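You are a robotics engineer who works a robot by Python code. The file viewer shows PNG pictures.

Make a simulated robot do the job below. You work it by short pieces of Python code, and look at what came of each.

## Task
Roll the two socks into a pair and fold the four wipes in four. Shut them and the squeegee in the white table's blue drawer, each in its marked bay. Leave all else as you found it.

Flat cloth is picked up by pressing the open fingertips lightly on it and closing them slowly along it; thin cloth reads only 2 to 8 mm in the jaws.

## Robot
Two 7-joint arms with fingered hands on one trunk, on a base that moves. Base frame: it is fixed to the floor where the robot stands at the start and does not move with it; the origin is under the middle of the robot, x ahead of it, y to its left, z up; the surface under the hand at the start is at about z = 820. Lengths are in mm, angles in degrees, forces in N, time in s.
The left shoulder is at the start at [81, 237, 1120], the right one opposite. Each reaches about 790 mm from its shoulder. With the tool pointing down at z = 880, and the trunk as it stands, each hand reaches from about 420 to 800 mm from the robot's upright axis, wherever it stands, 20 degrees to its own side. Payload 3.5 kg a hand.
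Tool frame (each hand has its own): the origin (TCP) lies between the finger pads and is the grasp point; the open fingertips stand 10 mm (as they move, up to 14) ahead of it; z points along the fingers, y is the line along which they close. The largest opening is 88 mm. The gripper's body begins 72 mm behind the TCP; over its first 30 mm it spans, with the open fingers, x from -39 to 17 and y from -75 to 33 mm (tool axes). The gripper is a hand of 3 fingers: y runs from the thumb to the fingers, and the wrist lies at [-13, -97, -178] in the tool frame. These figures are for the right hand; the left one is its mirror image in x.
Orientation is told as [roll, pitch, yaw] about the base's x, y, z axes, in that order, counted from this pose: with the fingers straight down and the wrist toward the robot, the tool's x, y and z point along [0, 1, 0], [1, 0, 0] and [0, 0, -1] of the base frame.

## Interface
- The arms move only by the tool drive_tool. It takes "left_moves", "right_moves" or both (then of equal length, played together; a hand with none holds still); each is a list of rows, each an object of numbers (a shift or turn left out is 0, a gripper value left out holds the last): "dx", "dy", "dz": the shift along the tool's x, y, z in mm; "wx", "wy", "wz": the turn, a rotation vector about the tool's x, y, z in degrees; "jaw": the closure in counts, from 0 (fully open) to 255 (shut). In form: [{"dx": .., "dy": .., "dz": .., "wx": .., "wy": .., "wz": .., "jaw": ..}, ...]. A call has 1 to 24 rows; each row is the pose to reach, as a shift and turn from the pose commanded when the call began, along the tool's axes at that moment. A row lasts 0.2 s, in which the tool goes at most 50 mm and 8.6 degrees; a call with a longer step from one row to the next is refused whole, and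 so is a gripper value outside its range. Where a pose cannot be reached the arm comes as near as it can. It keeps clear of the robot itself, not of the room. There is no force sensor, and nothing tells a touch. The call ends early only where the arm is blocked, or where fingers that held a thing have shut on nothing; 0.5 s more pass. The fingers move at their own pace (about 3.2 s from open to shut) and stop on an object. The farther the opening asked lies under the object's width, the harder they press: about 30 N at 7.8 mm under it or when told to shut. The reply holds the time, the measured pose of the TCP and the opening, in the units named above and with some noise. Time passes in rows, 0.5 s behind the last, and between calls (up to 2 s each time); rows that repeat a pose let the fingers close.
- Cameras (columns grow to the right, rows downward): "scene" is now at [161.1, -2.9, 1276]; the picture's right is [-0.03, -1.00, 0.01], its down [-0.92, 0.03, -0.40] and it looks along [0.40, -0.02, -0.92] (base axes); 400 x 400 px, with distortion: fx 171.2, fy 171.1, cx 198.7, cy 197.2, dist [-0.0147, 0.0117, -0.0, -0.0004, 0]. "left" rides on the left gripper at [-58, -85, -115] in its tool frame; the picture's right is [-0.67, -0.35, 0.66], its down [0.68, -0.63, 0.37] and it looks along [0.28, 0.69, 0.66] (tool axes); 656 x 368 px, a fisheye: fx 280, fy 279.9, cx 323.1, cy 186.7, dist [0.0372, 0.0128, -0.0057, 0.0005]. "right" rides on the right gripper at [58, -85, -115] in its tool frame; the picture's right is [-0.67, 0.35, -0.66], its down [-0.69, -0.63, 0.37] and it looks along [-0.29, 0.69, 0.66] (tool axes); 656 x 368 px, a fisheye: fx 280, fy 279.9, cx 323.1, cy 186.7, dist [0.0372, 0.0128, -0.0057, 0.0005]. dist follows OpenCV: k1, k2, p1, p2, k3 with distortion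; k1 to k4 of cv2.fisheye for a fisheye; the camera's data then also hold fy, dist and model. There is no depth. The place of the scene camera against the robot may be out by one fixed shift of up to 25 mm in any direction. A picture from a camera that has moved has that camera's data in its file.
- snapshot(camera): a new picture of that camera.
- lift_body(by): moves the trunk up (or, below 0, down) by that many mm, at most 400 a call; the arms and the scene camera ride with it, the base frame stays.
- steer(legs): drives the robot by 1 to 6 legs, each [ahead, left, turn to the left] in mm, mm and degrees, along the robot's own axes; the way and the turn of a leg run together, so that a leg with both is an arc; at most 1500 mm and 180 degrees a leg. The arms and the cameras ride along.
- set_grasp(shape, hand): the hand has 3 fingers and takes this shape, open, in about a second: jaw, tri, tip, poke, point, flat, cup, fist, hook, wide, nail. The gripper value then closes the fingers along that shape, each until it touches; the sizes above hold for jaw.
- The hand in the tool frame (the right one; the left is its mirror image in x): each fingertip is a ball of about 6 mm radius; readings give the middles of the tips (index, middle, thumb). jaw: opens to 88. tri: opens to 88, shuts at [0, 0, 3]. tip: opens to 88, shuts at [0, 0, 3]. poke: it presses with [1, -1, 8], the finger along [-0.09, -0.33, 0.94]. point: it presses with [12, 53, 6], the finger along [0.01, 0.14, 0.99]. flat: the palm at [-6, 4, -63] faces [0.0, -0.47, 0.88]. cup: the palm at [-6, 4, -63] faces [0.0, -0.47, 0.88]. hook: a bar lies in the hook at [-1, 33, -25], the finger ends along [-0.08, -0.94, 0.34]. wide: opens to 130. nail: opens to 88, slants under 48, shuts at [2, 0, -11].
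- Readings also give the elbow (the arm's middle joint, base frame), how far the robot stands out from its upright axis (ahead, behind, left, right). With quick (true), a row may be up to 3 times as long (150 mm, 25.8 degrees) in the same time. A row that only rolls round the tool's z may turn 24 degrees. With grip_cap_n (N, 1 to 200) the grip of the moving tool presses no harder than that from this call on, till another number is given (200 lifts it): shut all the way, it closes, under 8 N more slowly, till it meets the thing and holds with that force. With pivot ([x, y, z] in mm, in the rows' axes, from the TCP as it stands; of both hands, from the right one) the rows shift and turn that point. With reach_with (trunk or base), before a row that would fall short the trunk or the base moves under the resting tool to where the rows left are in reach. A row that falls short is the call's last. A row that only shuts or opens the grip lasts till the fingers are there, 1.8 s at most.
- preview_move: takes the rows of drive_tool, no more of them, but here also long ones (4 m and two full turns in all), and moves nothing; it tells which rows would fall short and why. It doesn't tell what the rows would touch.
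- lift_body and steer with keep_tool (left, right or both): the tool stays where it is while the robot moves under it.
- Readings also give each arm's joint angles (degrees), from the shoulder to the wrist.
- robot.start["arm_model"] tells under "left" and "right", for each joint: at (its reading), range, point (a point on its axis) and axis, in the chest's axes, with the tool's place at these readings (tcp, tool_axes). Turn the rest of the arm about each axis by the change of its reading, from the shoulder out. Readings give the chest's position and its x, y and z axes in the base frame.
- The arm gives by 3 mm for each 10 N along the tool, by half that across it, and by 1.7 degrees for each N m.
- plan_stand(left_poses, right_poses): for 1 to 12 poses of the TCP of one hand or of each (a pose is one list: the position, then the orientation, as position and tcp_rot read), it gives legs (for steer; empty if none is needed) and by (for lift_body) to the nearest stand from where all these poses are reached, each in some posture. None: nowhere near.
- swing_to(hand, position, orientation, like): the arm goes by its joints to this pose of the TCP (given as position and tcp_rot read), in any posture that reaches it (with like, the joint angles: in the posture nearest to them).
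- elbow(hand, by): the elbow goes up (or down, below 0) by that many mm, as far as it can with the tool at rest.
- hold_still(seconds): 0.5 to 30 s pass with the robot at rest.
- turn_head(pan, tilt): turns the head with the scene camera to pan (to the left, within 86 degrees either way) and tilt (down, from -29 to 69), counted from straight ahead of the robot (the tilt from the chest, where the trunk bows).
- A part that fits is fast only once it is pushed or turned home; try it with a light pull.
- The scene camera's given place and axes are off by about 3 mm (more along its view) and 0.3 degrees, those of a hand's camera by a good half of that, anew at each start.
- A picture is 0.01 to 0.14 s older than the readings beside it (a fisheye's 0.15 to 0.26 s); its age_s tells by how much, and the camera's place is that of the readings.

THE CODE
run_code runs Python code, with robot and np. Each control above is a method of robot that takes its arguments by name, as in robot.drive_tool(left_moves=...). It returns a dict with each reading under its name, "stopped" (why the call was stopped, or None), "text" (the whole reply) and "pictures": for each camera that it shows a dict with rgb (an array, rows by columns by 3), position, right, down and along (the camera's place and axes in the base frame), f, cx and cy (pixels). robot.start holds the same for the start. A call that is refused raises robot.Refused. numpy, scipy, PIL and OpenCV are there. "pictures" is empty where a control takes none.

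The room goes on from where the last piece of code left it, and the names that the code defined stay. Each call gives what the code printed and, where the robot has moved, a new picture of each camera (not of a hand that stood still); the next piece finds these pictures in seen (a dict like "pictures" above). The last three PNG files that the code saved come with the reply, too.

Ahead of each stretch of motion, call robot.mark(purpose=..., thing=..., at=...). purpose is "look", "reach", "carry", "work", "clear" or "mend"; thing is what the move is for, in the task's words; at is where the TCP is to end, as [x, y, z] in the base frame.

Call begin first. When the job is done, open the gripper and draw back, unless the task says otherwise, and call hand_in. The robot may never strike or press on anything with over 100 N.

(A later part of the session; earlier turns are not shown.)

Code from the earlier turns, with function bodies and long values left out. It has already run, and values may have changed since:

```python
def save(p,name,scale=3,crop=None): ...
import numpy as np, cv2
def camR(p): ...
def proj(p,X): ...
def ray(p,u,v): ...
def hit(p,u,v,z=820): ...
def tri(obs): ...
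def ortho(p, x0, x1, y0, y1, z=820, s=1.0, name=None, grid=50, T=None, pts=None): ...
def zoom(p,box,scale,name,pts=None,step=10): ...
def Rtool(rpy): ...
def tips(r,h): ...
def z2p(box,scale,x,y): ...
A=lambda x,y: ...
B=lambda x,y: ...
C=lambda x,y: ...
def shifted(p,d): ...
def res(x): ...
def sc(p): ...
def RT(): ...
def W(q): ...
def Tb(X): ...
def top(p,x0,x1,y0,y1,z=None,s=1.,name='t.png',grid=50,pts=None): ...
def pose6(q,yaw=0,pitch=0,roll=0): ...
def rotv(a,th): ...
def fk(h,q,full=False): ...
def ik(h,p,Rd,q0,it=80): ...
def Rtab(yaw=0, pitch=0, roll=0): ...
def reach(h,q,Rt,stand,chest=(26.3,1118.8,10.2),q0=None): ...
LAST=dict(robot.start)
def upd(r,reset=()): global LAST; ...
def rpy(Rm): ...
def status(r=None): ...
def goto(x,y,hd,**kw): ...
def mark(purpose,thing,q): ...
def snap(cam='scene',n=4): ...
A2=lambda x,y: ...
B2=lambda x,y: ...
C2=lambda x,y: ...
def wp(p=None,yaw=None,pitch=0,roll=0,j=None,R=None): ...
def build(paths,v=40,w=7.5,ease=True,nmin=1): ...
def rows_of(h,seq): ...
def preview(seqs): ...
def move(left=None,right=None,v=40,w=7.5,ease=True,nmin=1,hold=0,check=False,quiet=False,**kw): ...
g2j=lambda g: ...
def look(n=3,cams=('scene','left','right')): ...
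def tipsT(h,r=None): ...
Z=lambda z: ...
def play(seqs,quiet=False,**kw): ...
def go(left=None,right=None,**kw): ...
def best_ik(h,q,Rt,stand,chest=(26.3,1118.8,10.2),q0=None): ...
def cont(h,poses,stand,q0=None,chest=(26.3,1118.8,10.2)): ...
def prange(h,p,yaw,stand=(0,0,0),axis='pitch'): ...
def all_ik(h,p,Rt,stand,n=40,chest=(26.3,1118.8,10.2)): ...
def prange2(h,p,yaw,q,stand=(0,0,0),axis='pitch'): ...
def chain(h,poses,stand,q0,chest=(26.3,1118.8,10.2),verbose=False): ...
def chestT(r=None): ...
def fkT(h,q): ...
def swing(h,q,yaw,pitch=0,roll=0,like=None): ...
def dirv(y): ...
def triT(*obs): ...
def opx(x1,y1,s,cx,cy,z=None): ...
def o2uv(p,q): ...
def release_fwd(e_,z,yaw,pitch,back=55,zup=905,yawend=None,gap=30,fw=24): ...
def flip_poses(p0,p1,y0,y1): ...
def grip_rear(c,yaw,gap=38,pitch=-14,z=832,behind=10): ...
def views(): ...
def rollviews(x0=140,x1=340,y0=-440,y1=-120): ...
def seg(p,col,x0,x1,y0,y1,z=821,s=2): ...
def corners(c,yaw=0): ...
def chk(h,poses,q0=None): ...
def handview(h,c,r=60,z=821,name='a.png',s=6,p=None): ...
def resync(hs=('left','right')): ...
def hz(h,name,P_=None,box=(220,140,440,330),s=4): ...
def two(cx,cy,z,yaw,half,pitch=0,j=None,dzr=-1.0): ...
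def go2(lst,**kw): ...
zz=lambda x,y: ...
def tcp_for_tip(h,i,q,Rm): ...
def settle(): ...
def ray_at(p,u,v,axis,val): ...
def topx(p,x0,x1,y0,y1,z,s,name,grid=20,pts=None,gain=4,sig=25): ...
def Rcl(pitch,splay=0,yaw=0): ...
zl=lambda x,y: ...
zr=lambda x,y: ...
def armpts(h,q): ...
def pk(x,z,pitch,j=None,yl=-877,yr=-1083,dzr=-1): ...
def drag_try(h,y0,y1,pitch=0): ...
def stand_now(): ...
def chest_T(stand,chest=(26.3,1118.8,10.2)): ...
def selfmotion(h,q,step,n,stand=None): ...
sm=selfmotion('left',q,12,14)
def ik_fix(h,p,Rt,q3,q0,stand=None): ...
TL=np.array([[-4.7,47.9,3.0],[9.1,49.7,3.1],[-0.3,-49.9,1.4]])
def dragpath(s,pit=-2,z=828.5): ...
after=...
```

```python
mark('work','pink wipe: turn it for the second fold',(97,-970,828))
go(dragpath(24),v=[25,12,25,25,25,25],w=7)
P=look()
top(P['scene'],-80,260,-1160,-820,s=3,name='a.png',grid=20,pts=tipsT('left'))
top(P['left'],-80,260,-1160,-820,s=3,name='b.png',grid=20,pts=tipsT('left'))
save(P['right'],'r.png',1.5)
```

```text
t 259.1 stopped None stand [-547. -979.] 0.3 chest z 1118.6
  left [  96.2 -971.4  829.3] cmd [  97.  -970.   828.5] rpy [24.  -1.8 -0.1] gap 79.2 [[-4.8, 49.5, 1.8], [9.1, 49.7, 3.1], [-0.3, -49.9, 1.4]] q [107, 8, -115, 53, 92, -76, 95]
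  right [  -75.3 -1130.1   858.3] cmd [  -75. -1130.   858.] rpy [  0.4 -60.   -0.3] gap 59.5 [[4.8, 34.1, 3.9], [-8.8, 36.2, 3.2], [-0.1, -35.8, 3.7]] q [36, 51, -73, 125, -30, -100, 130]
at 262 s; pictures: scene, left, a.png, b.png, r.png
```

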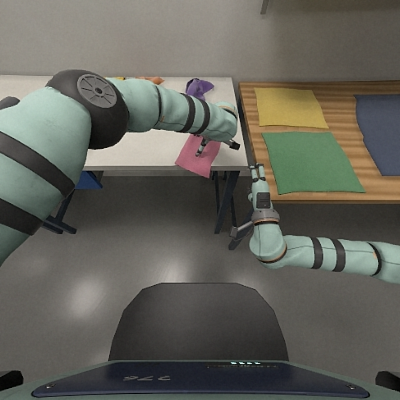

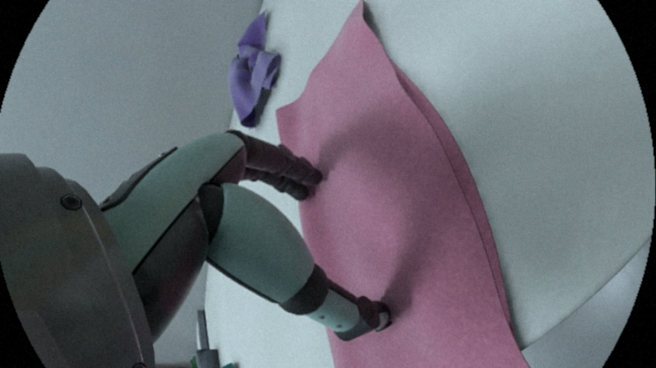

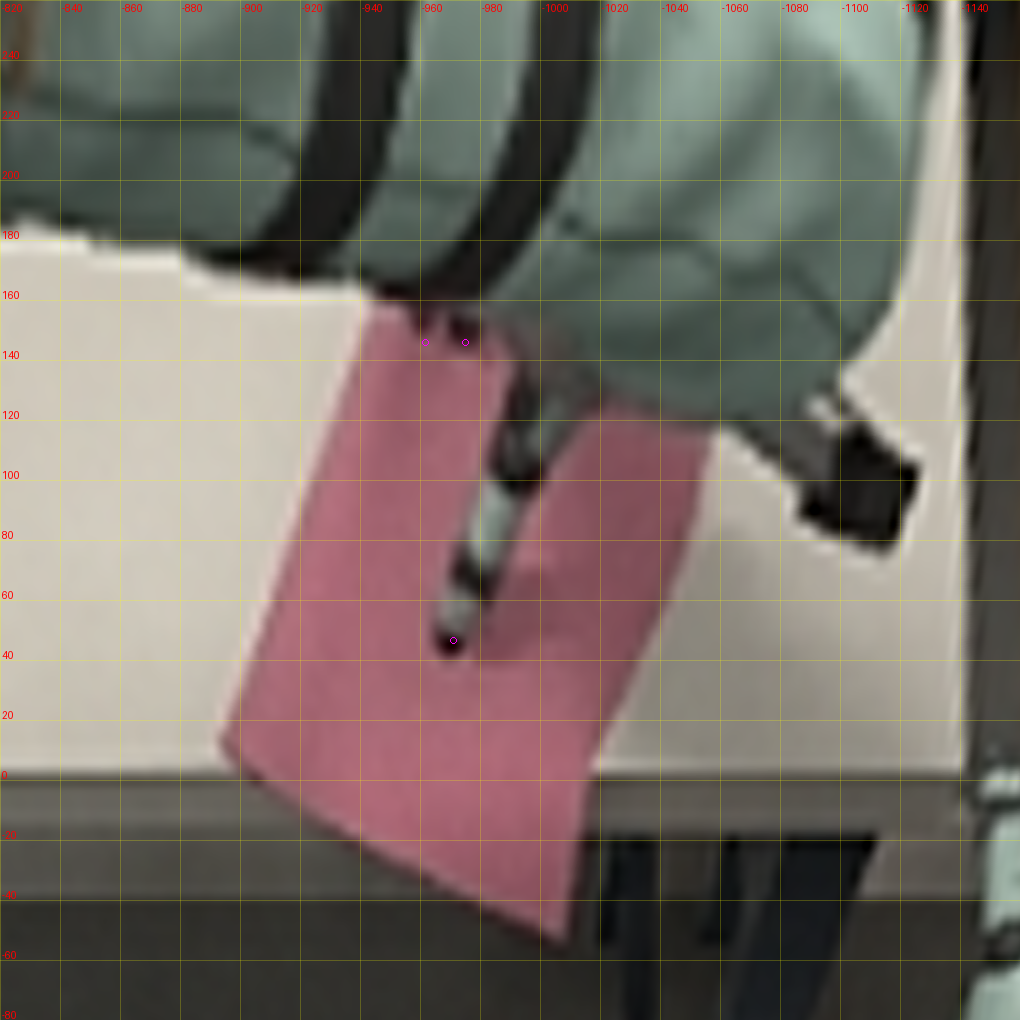

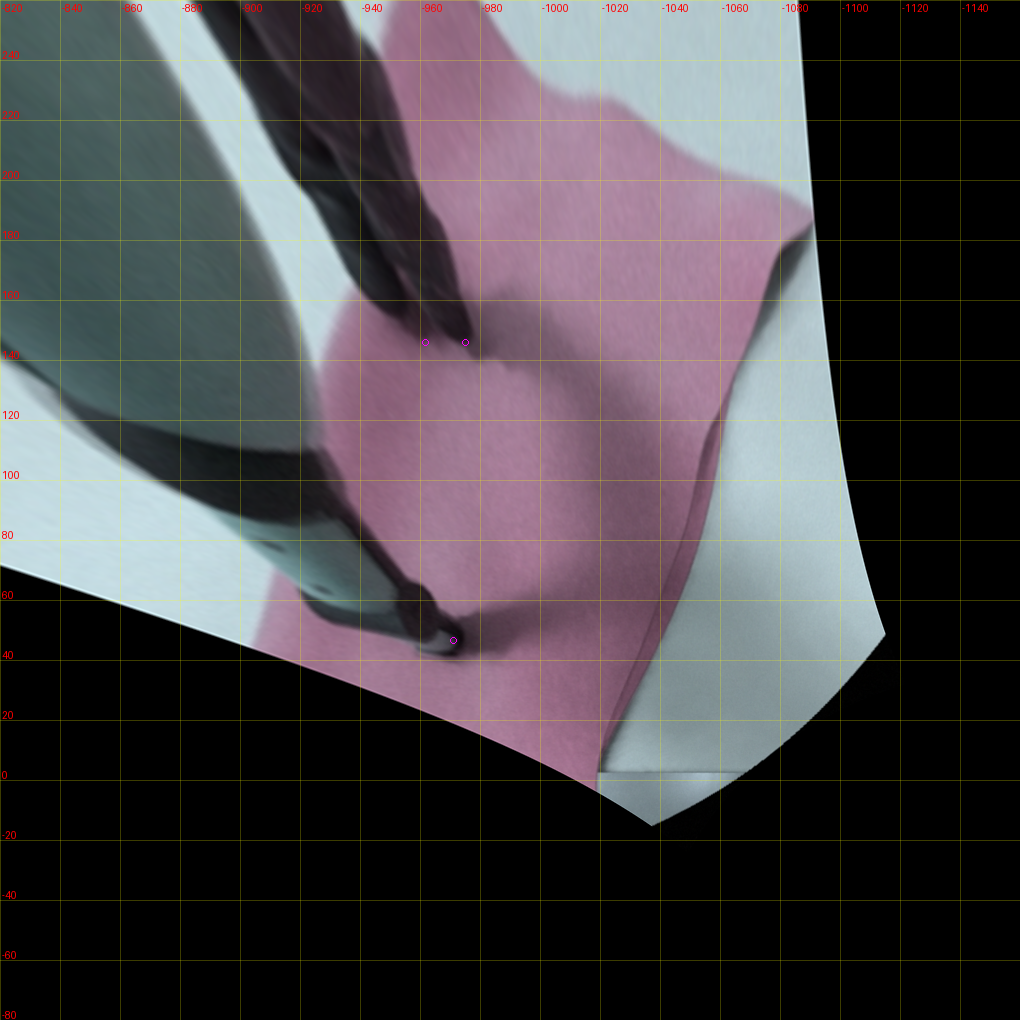

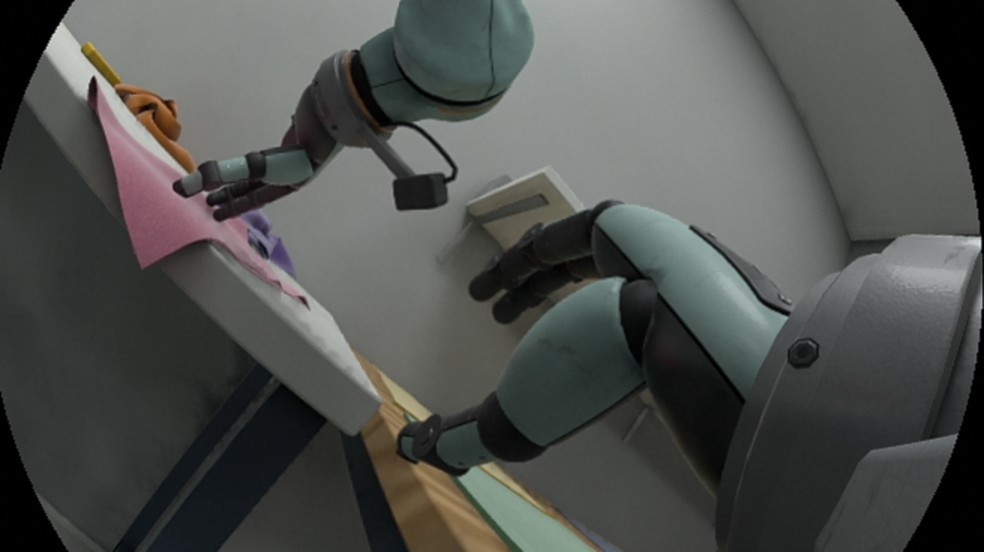

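```python
go([wp((92,-969,828),R=Rcl(-1.2,20,8)),wp((78,-966,828),R=Rcl(-1.2,16,20))],v=15,w=5)
P=look()
top(P['scene'],-80,260,-1160,-820,s=3,name='a.png',grid=20,pts=tipsT('left'))
top(P['left'],-80,260,-1160,-820,s=3,name='b.png',grid=20,pts=tipsT('left'))
save(P['right'],'r.png',1.5)
```

```text
t 266.1 stopped None stand [-547. -979.] 0.3 chest z 1118.6
  left [  77.7 -967.6  828.9] cmd [  78. -966.  828.] rpy [16.3 -1.1 19.9] gap 75.1 [[-4.8, 49.5, 1.8], [9.1, 49.7, 3.1], [-0.4, -46.3, -0.9]] q [106, 8, -114, 52, 102, -86, 114]
  right [  -75.4 -1129.9   858.3] cmd [  -75. -1130.   858.] rpy [  0.3 -60.   -0.3] gap 59.5 [[4.8, 34.1, 3.9], [-8.8, 36.2, 3.2], [-0.1, -35.8, 3.7]] q [36, 51, -73, 125, -30, -100, 130]
at 269 s; pictures: scene, left, a.png, b.png, r.png
```

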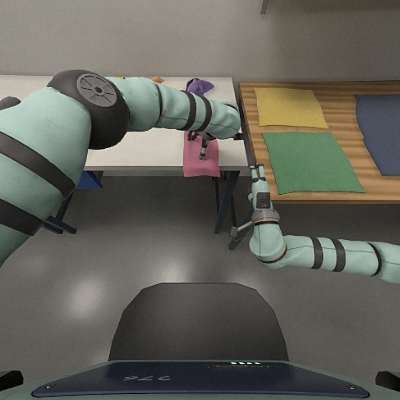

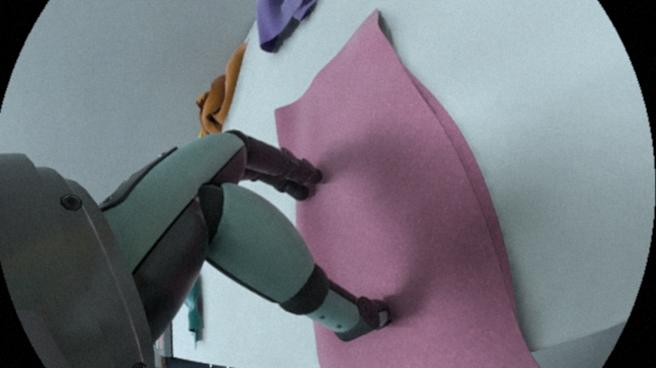

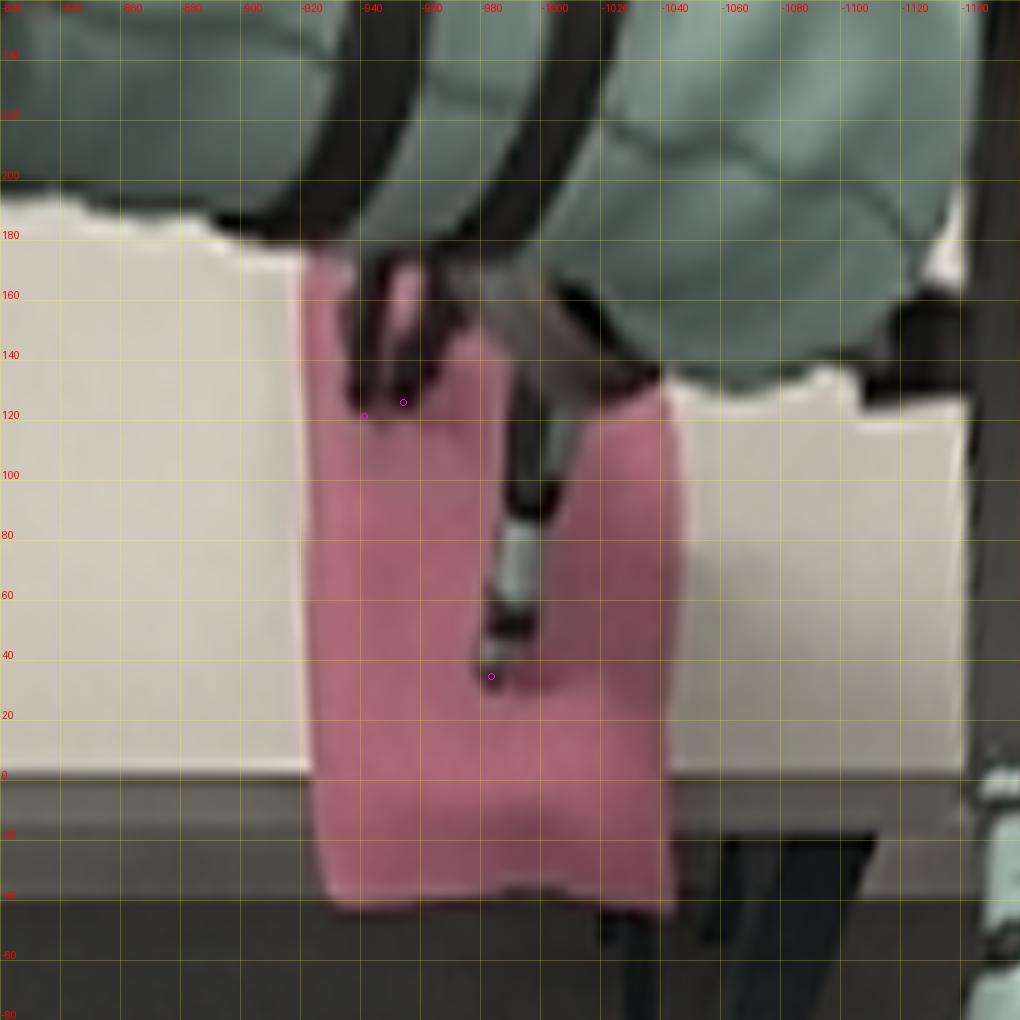

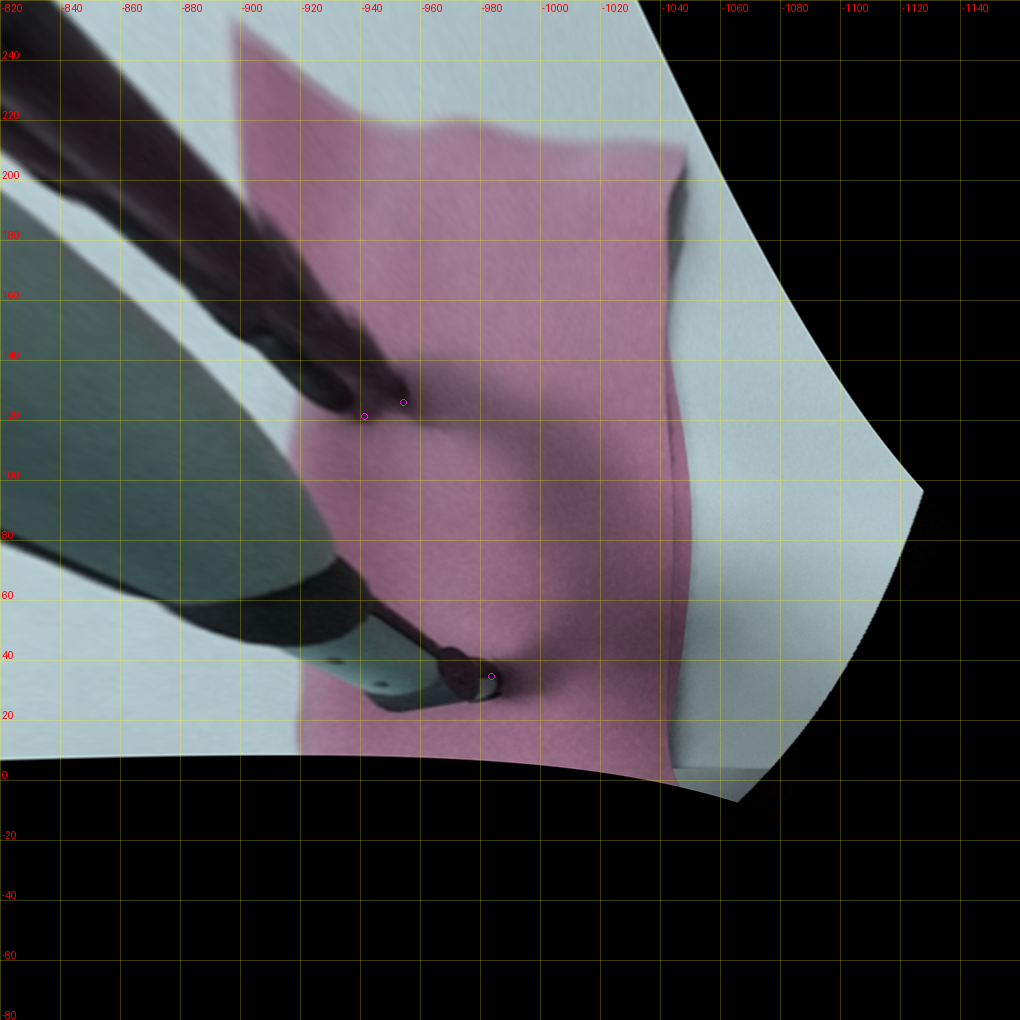

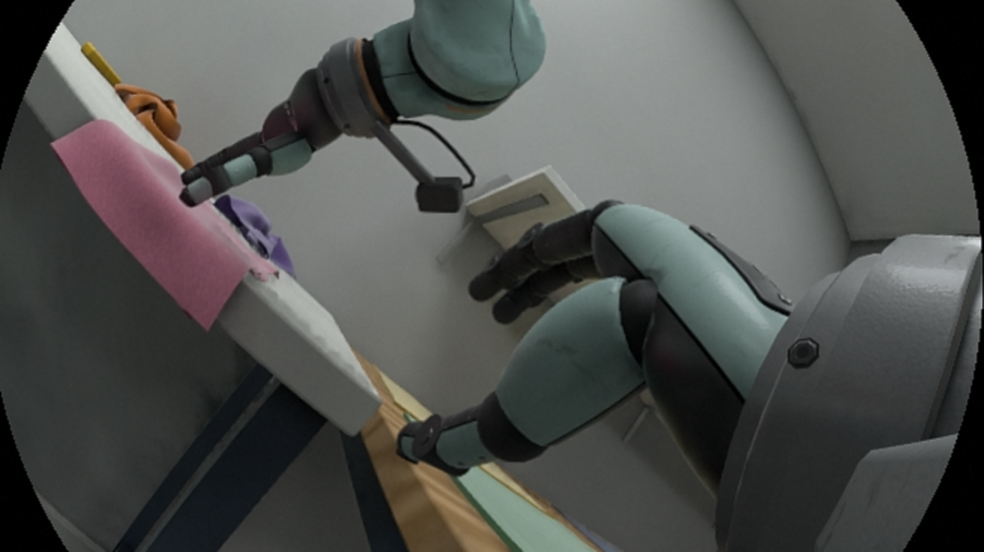

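```python
print(triT((P['right'],34.7,96.7),(P['scene'],*z2p(P['scene'],(-42,-931,820))[:2])) if False else '')
SP=20
def cl(x,yl,yr,z,pitch,j=None,sp=SP,dzr=-1): return wp((x,yl,z),R=Rcl(pitch,-sp),j=j),wp((x,yr,z+dzr),R=Rcl(pitch,sp),j=j)
mark('reach','pink wipe: near corners',(-3,-983,811))
j62=g2j(62)
a=cl(-58,-922,-1044,834,-62,j62); b=cl(-36,-930,-1036,813,-75,j62); c=cl(-4,-938,-1028,811,-75,j62)
L=[wp((74,-962,858),R=Rcl(-5,12,16)),wp((-20,-925,880),R=Rcl(-40,-10,4),j=j62),a[0],b[0]]
R_=[wp((-76,-1128,858),R=Rcl(-60,2)),wp((-76,-1085,850),R=Rcl(-60,14),j=j62),a[1],b[1]]
go(L,R_,v=[30,40,35,25])
P=look()
save(P['scene'],'s.png',5,(130,90,280,230))
save(P['left'],'l.png',1.5)
save(P['right'],'r.png',1.5)
```

```text
t 273.0 stopped None stand [-547. -979.] 0.3 chest z 1118.1
  left [ -36.8 -930.6  813.3] cmd [ -36. -930.  813.] rpy [-20.  -74.8   0.2] gap 60.2 [[-4.5, 36.7, 3.6], [8.4, 37.3, 2.4], [-0.6, -38.0, 2.2]] q [62, 34, -105, 93, -30, -114, 172]
  right [  -36.  -1035.2   812.2] cmd [  -36. -1036.   812.] rpy [ 20.5 -75.1  -0.6] gap 62.2 [[5.1, 35.6, 3.6], [-10.0, 36.4, 2.8], [-0.3, -36.6, 2.7]] q [43, 36, -82, 94, -59, -89, 157]
at 273 s; pictures: scene, right, left, s.png, l.png, r.png
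```

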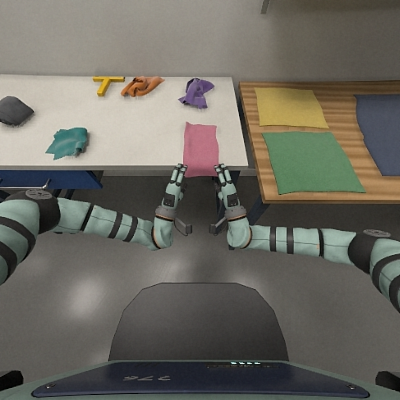

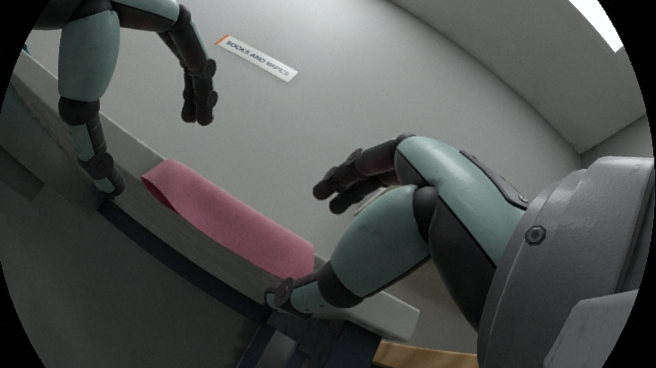

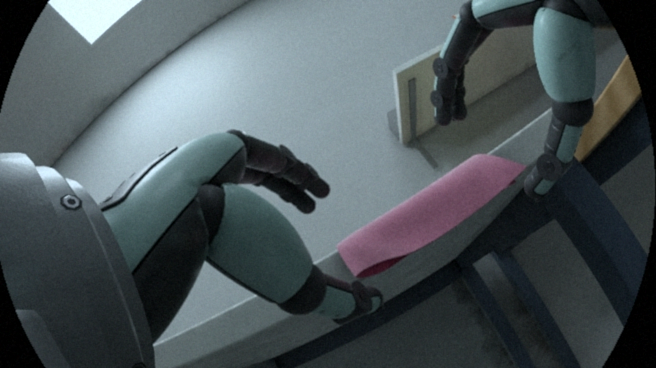

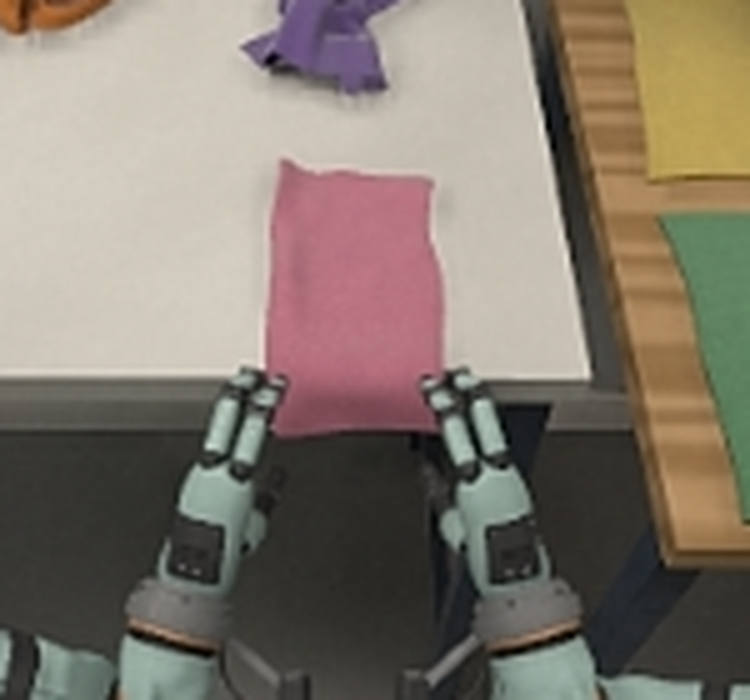

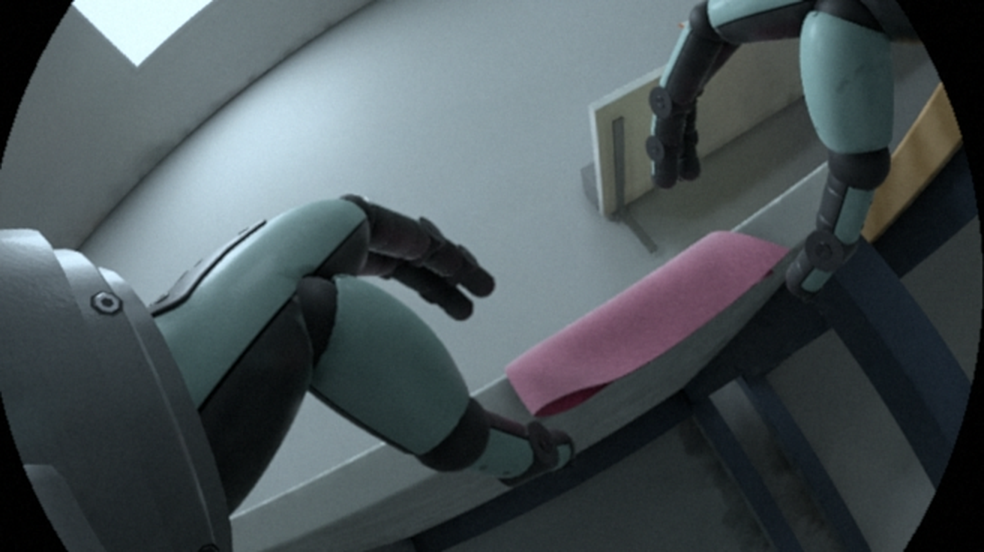

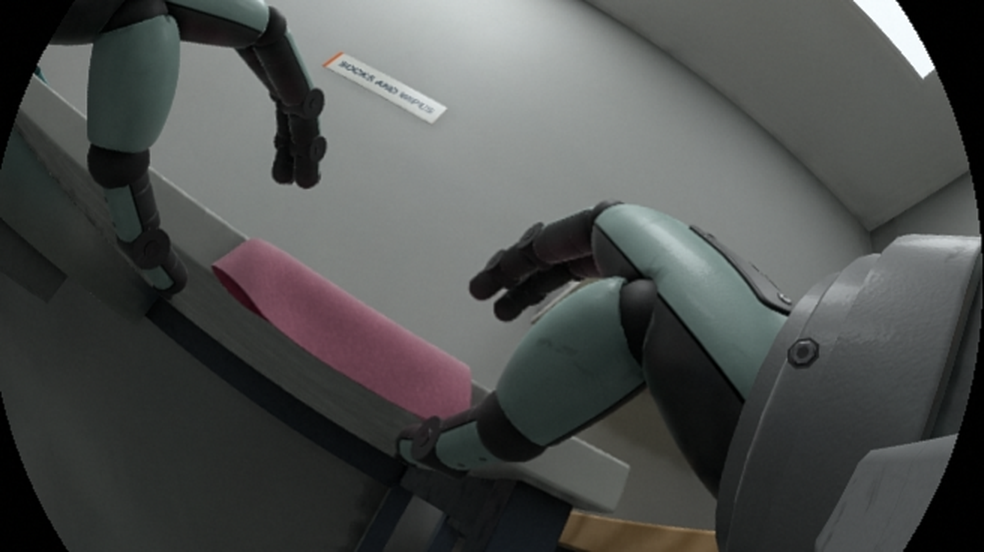

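```python
print(triT((P['left'],357,276.5),(P['right'],141.3,177),(P['scene'],130+276/5,90+435/5)))
print(triT((P['left'],357,276.5),(P['right'],141.3,177)))
print(ray_at(P['left'],525,167,1,-1043))
c=cl(-4,-939,-1028,811,-75,j62); d=cl(-10,-940,-1027,816,-75,g2j(36)); e=cl(-12,-940,-1027,823,-75,255)
up=[cl(10,-935,-1022,880,-55),cl(35,-915,-1002,980,-32),cl(20,-890,-977,1075,-22)]
move(*zip(c,d,e,*up),check=True)
```

```text
(array([ -23.6, -929.7,  791.9]), [[1.6, -1.0], [0.4, 0.3], [-0.4, 0.1]])
(array([ -21.9, -928.4,  792.2]), [[-0.1, -0.0], [0.0, 0.1]])
[  -38. -1043.   788.]
22 rows: every row is in reach
left fingertips at the last pose, as now bent (base frame): [[260.0, -582.0, 1088.0], [265.0, -569.0, 1083.0], [194.0, -559.0, 1059.0]]
right fingertips at the last pose, as now bent (base frame): [[240.0, -653.0, 1086.0], [239.0, -667.0, 1083.0], [174.0, -641.0, 1058.0]]
at 273 s; pictures: scene
```

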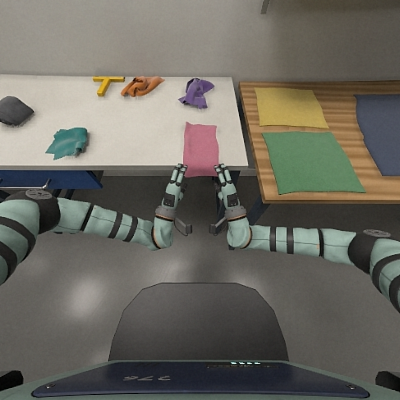

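```python
c=cl(-6,-941,-1028,811,-75,j62); d=cl(-13,-942,-1028,816,-75,g2j(36)); e=cl(-18,-942,-1028,823,-75,255)
go2([c,d,e],v=20,hold=2,grip_cap_n=12)
P=look()
save(P['scene'],'s.png',5,(130,90,280,230))
save(P['left'],'l.png',1.5)
save(P['right'],'r.png',1.5)
```

```text
t 278.0 stopped None stand [-547. -979.] 0.3 chest z 1118.2
  left [ -17.9 -941.7  823.1] cmd [ -18. -942.  823.] rpy [-20.1 -75.1   0.3] gap 0.0 [[-7.2, 2.9, 3.9], [10.2, -1.3, 3.7], [0.1, -4.5, 3.2]] q [55, 34, -92, 91, -44, -99, 162]
  right [  -18.3 -1027.2   821.9] cmd [  -18. -1028.   822.] rpy [ 20.5 -75.   -0.5] gap 0.0 [[4.1, 2.3, 3.1], [-9.7, 2.6, 4.5], [-1.0, -7.9, 3.2]] q [45, 35, -80, 92, -57, -87, 156]
at 278 s; pictures: scene, right, left, s.png, l.png, r.png
```

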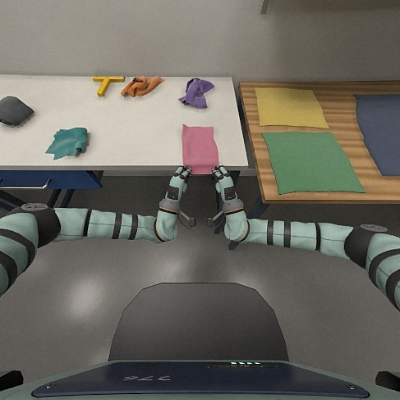

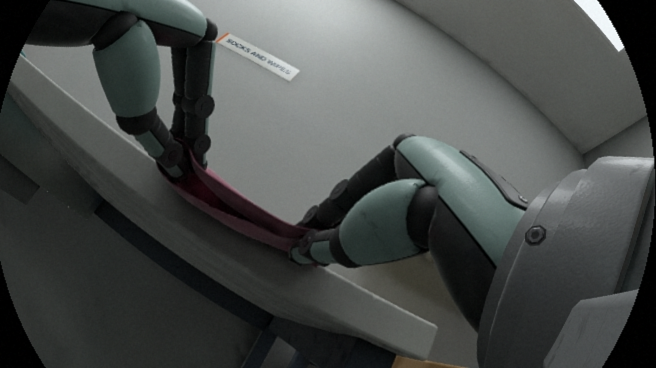

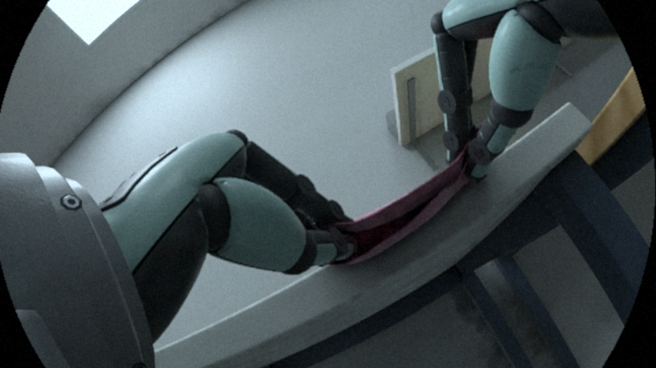

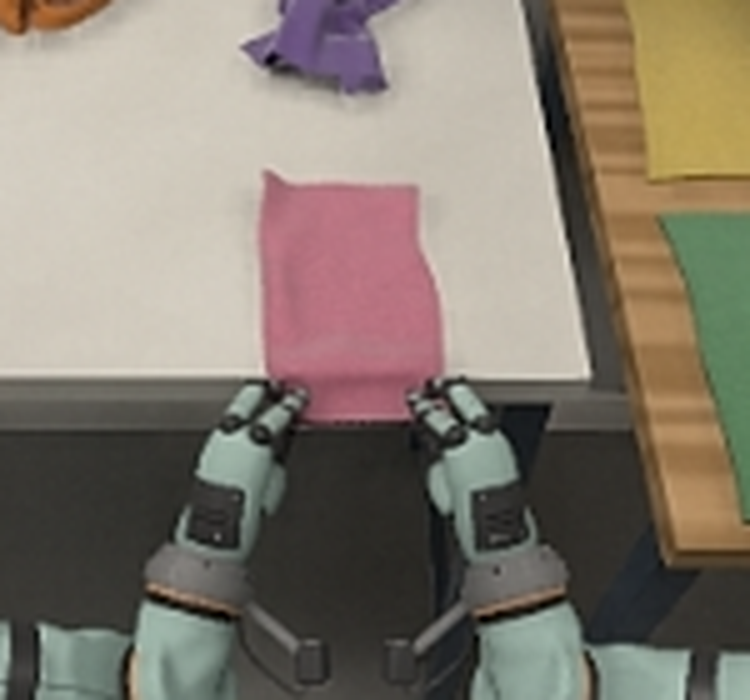

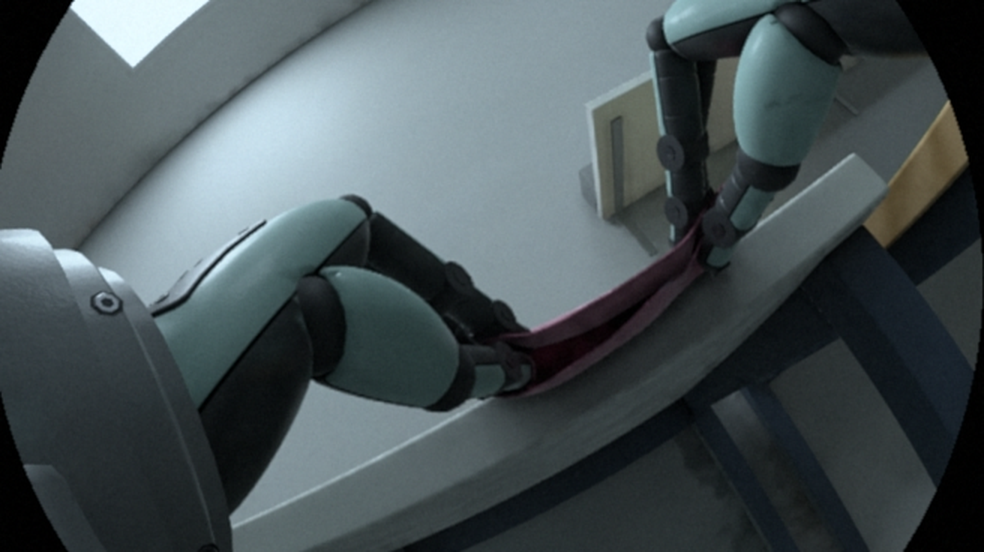

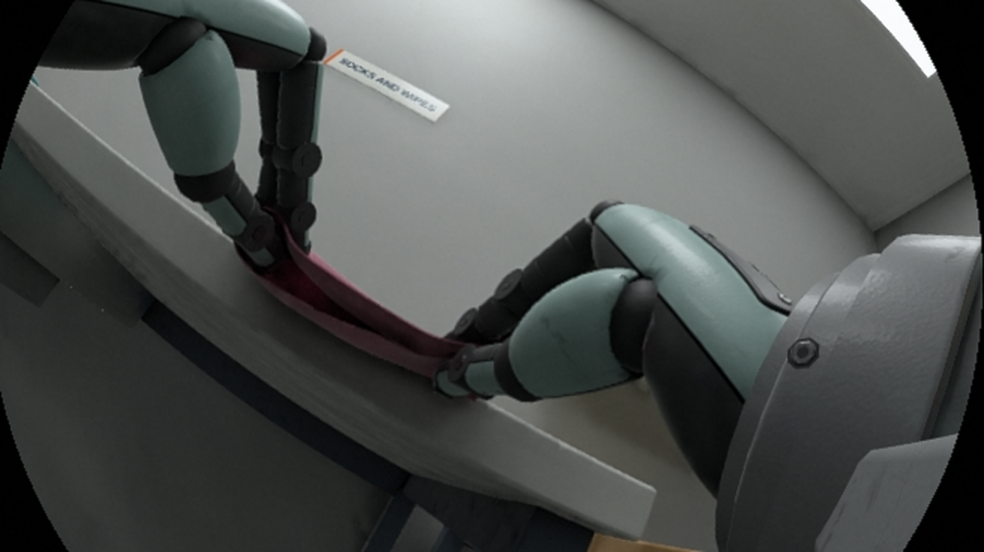

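```python
def bright(p,g=0.55):
    q=dict(p); q['rgb']=(255*(p['rgb']/255.)**g).astype(np.uint8); return q
P=look(6)
zoom(bright(P['left']),(290,120,520,290),5,'a.png',step=0)
zoom(bright(P['right']),(130,120,360,290),5,'b.png',step=0)
```

```text
at 278 s; pictures: a.png, b.png
```

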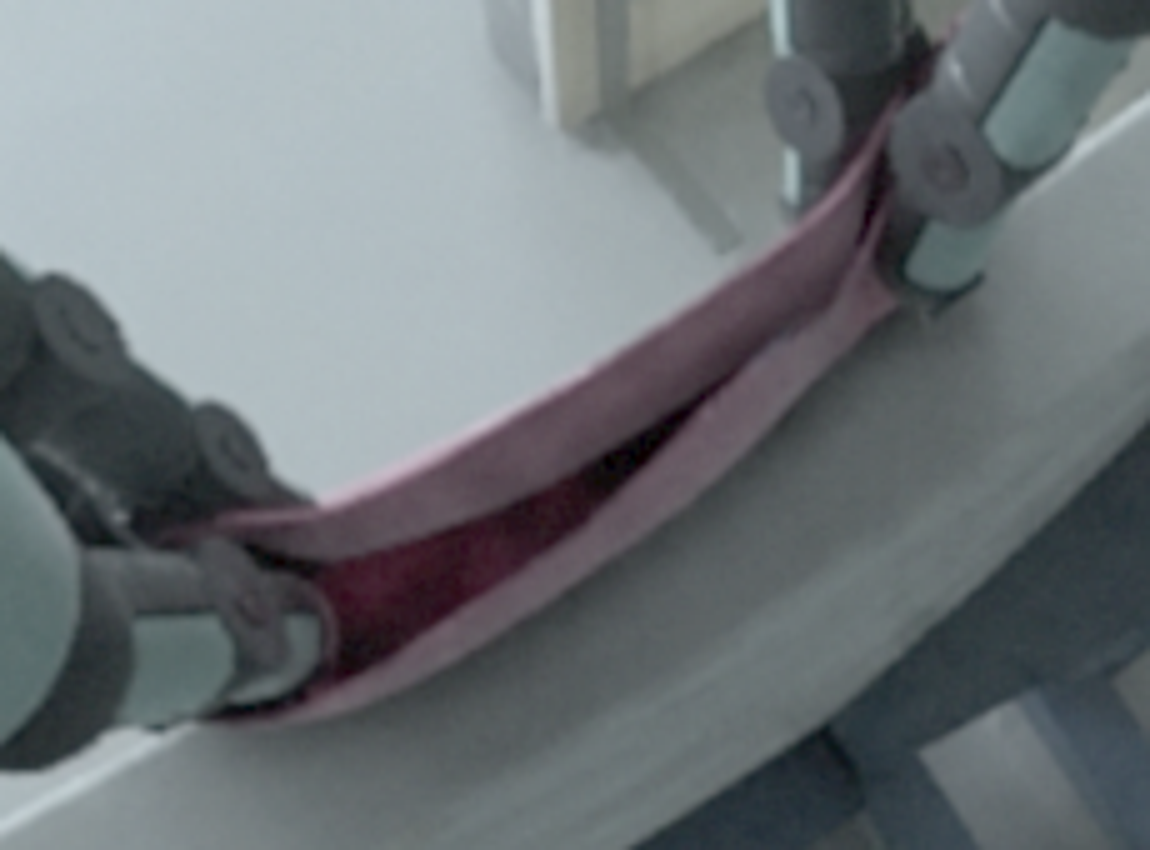

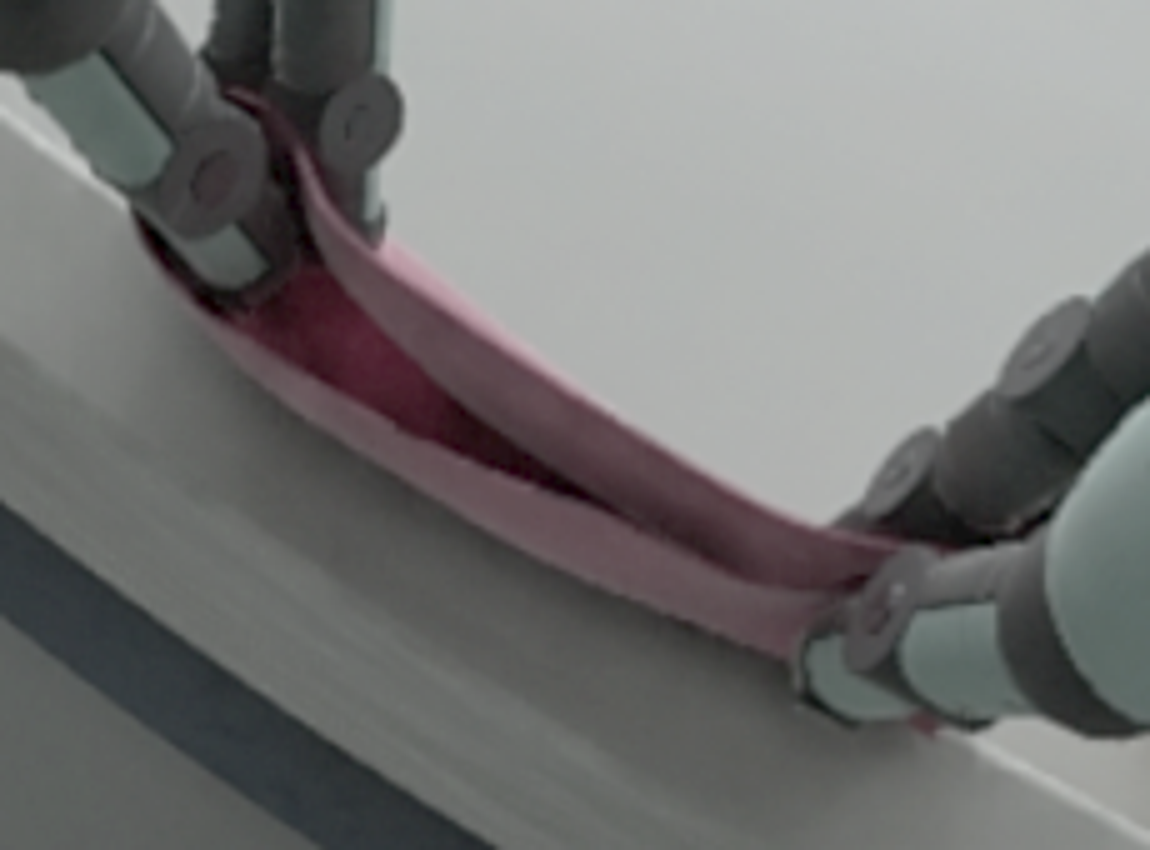

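```python
mark('work','pink wipe: second fold',(20,-935,1070))
go2([cl(5,-938,-1024,875,-58),cl(28,-915,-1001,975,-34),cl(14,-892,-978,1070,-22)],v=35)
P=look()
save(P['scene'],'s.png',5,(120,60,270,200))
save(P['left'],'l.png',1.5)
save(P['right'],'r.png',1.5)
```

```text
t 281.2 stopped None stand [-547. -979.] 0.3 chest z 1118.6
  left [  14.1 -891.5 1069.9] cmd [  14. -892. 1070.] rpy [-19.8 -21.9  -0.2] gap 0.0 [[-7.2, 2.9, 3.9], [10.2, -1.3, 3.7], [-0.7, -3.7, 2.5]] q [98, 68, -73, 123, 63, -72, 117]
  right [  12.8 -976.7 1069.5] cmd [  14. -978. 1069.] rpy [ 20.1 -21.9  -0. ] gap 0.0 [[4.1, 2.3, 3.1], [-9.0, 3.9, 5.1], [-0.9, -6.8, 4.6]] q [86, 44, -53, 116, 64, -97, 117]
at 282 s; pictures: scene, right, left, s.png, l.png, r.png
```

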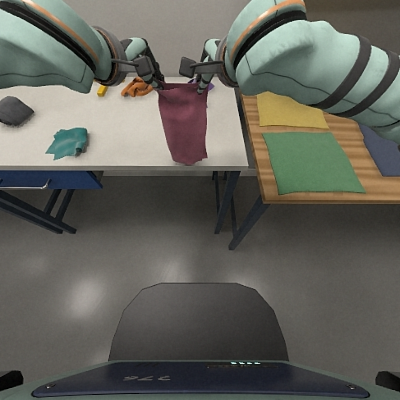

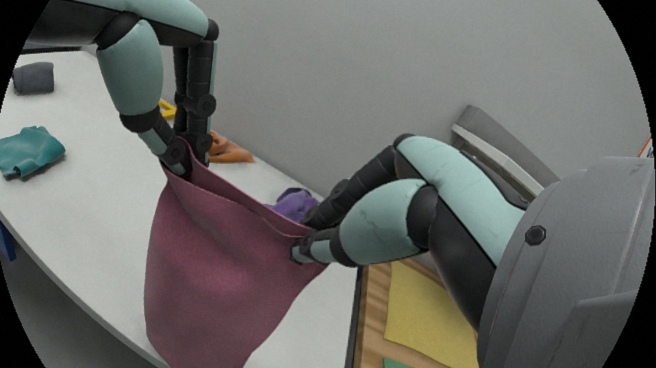

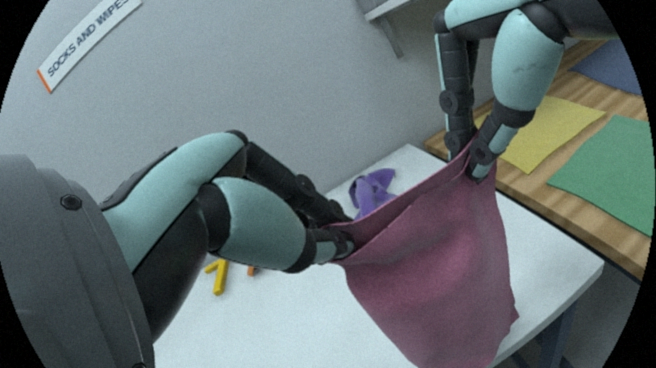

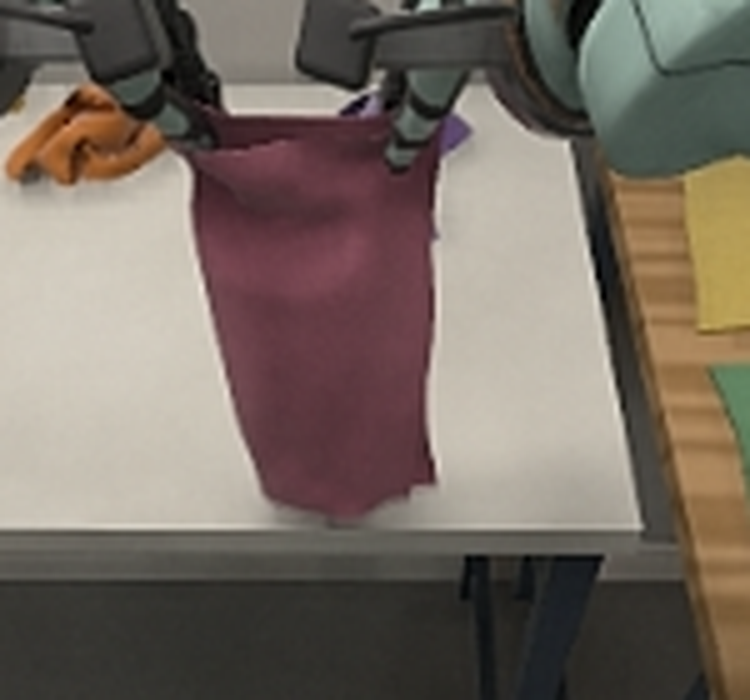

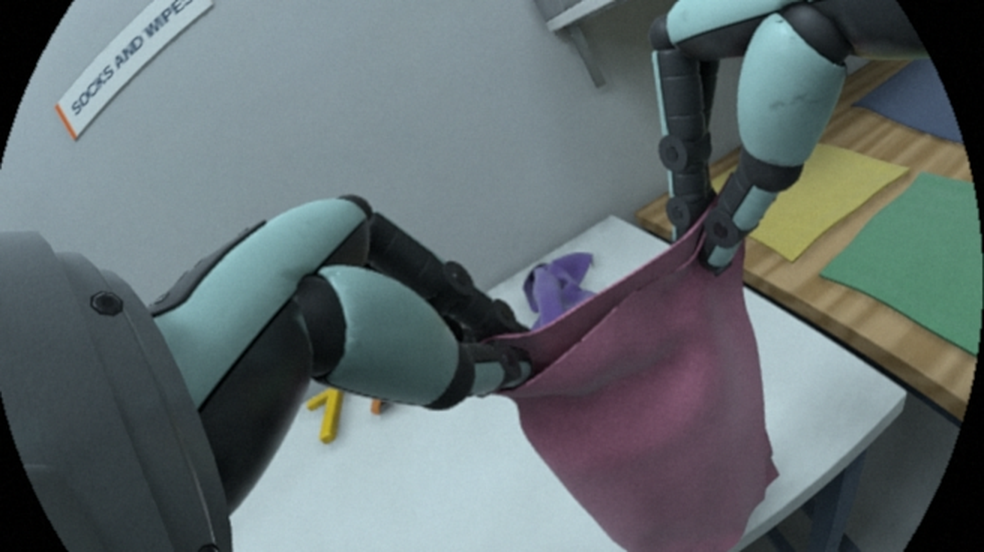

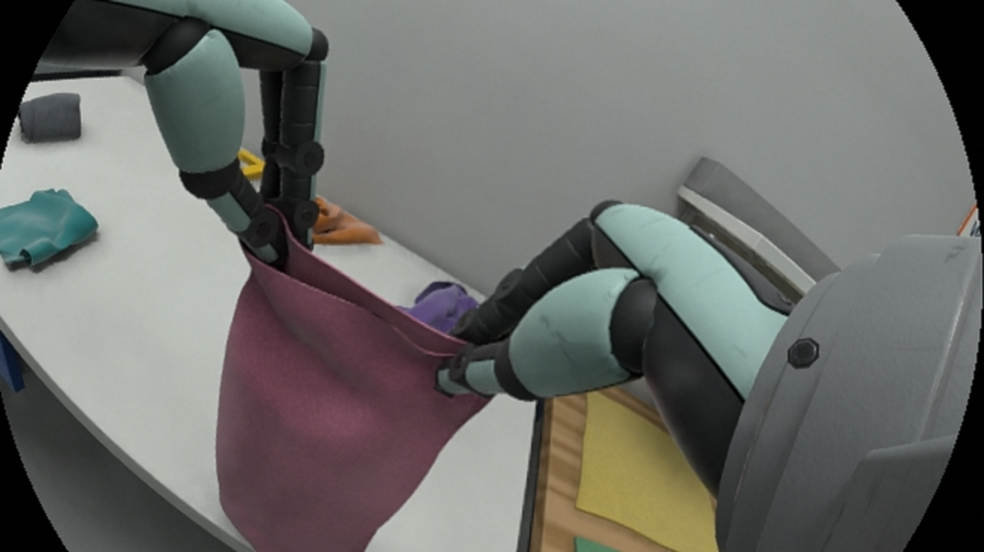

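```python
yl,yr=-892,-978
go2([cl(-28,yl,yr,1055,-26),cl(-28,yl,yr,1022,-28),cl(25,yl,yr,1012,-24),cl(68,yl,yr,972,-20),cl(102,yl,yr,934,-20)],v=28)
P=look()
save(P['scene'],'s.png',5,(120,60,270,200))
save(P['left'],'l.png',1.5)
save(P['right'],'r.png',1.5)
```

```text
t 284.4 stopped None stand [-547. -979.] 0.3 chest z 1117.8
  left [ 101.6 -891.6  933.7] cmd [ 102. -892.  934.] rpy [-19.8 -20.   -0.1] gap 0.0 [[-7.2, 2.9, 3.9], [10.2, -1.3, 3.7], [-0.7, -3.7, 2.5]] q [86, 55, -80, 100, 42, -52, 112]
  right [ 100.4 -977.3  932.8] cmd [ 102. -978.  933.] rpy [ 19.8 -20.1   0.1] gap 0.0 [[4.1, 1.5, 2.8], [-9.0, 3.9, 5.1], [-0.9, -6.8, 4.6]] q [77, 37, -62, 93, 42, -69, 104]
at 285 s; pictures: scene, right, left, s.png, l.png, r.png
```

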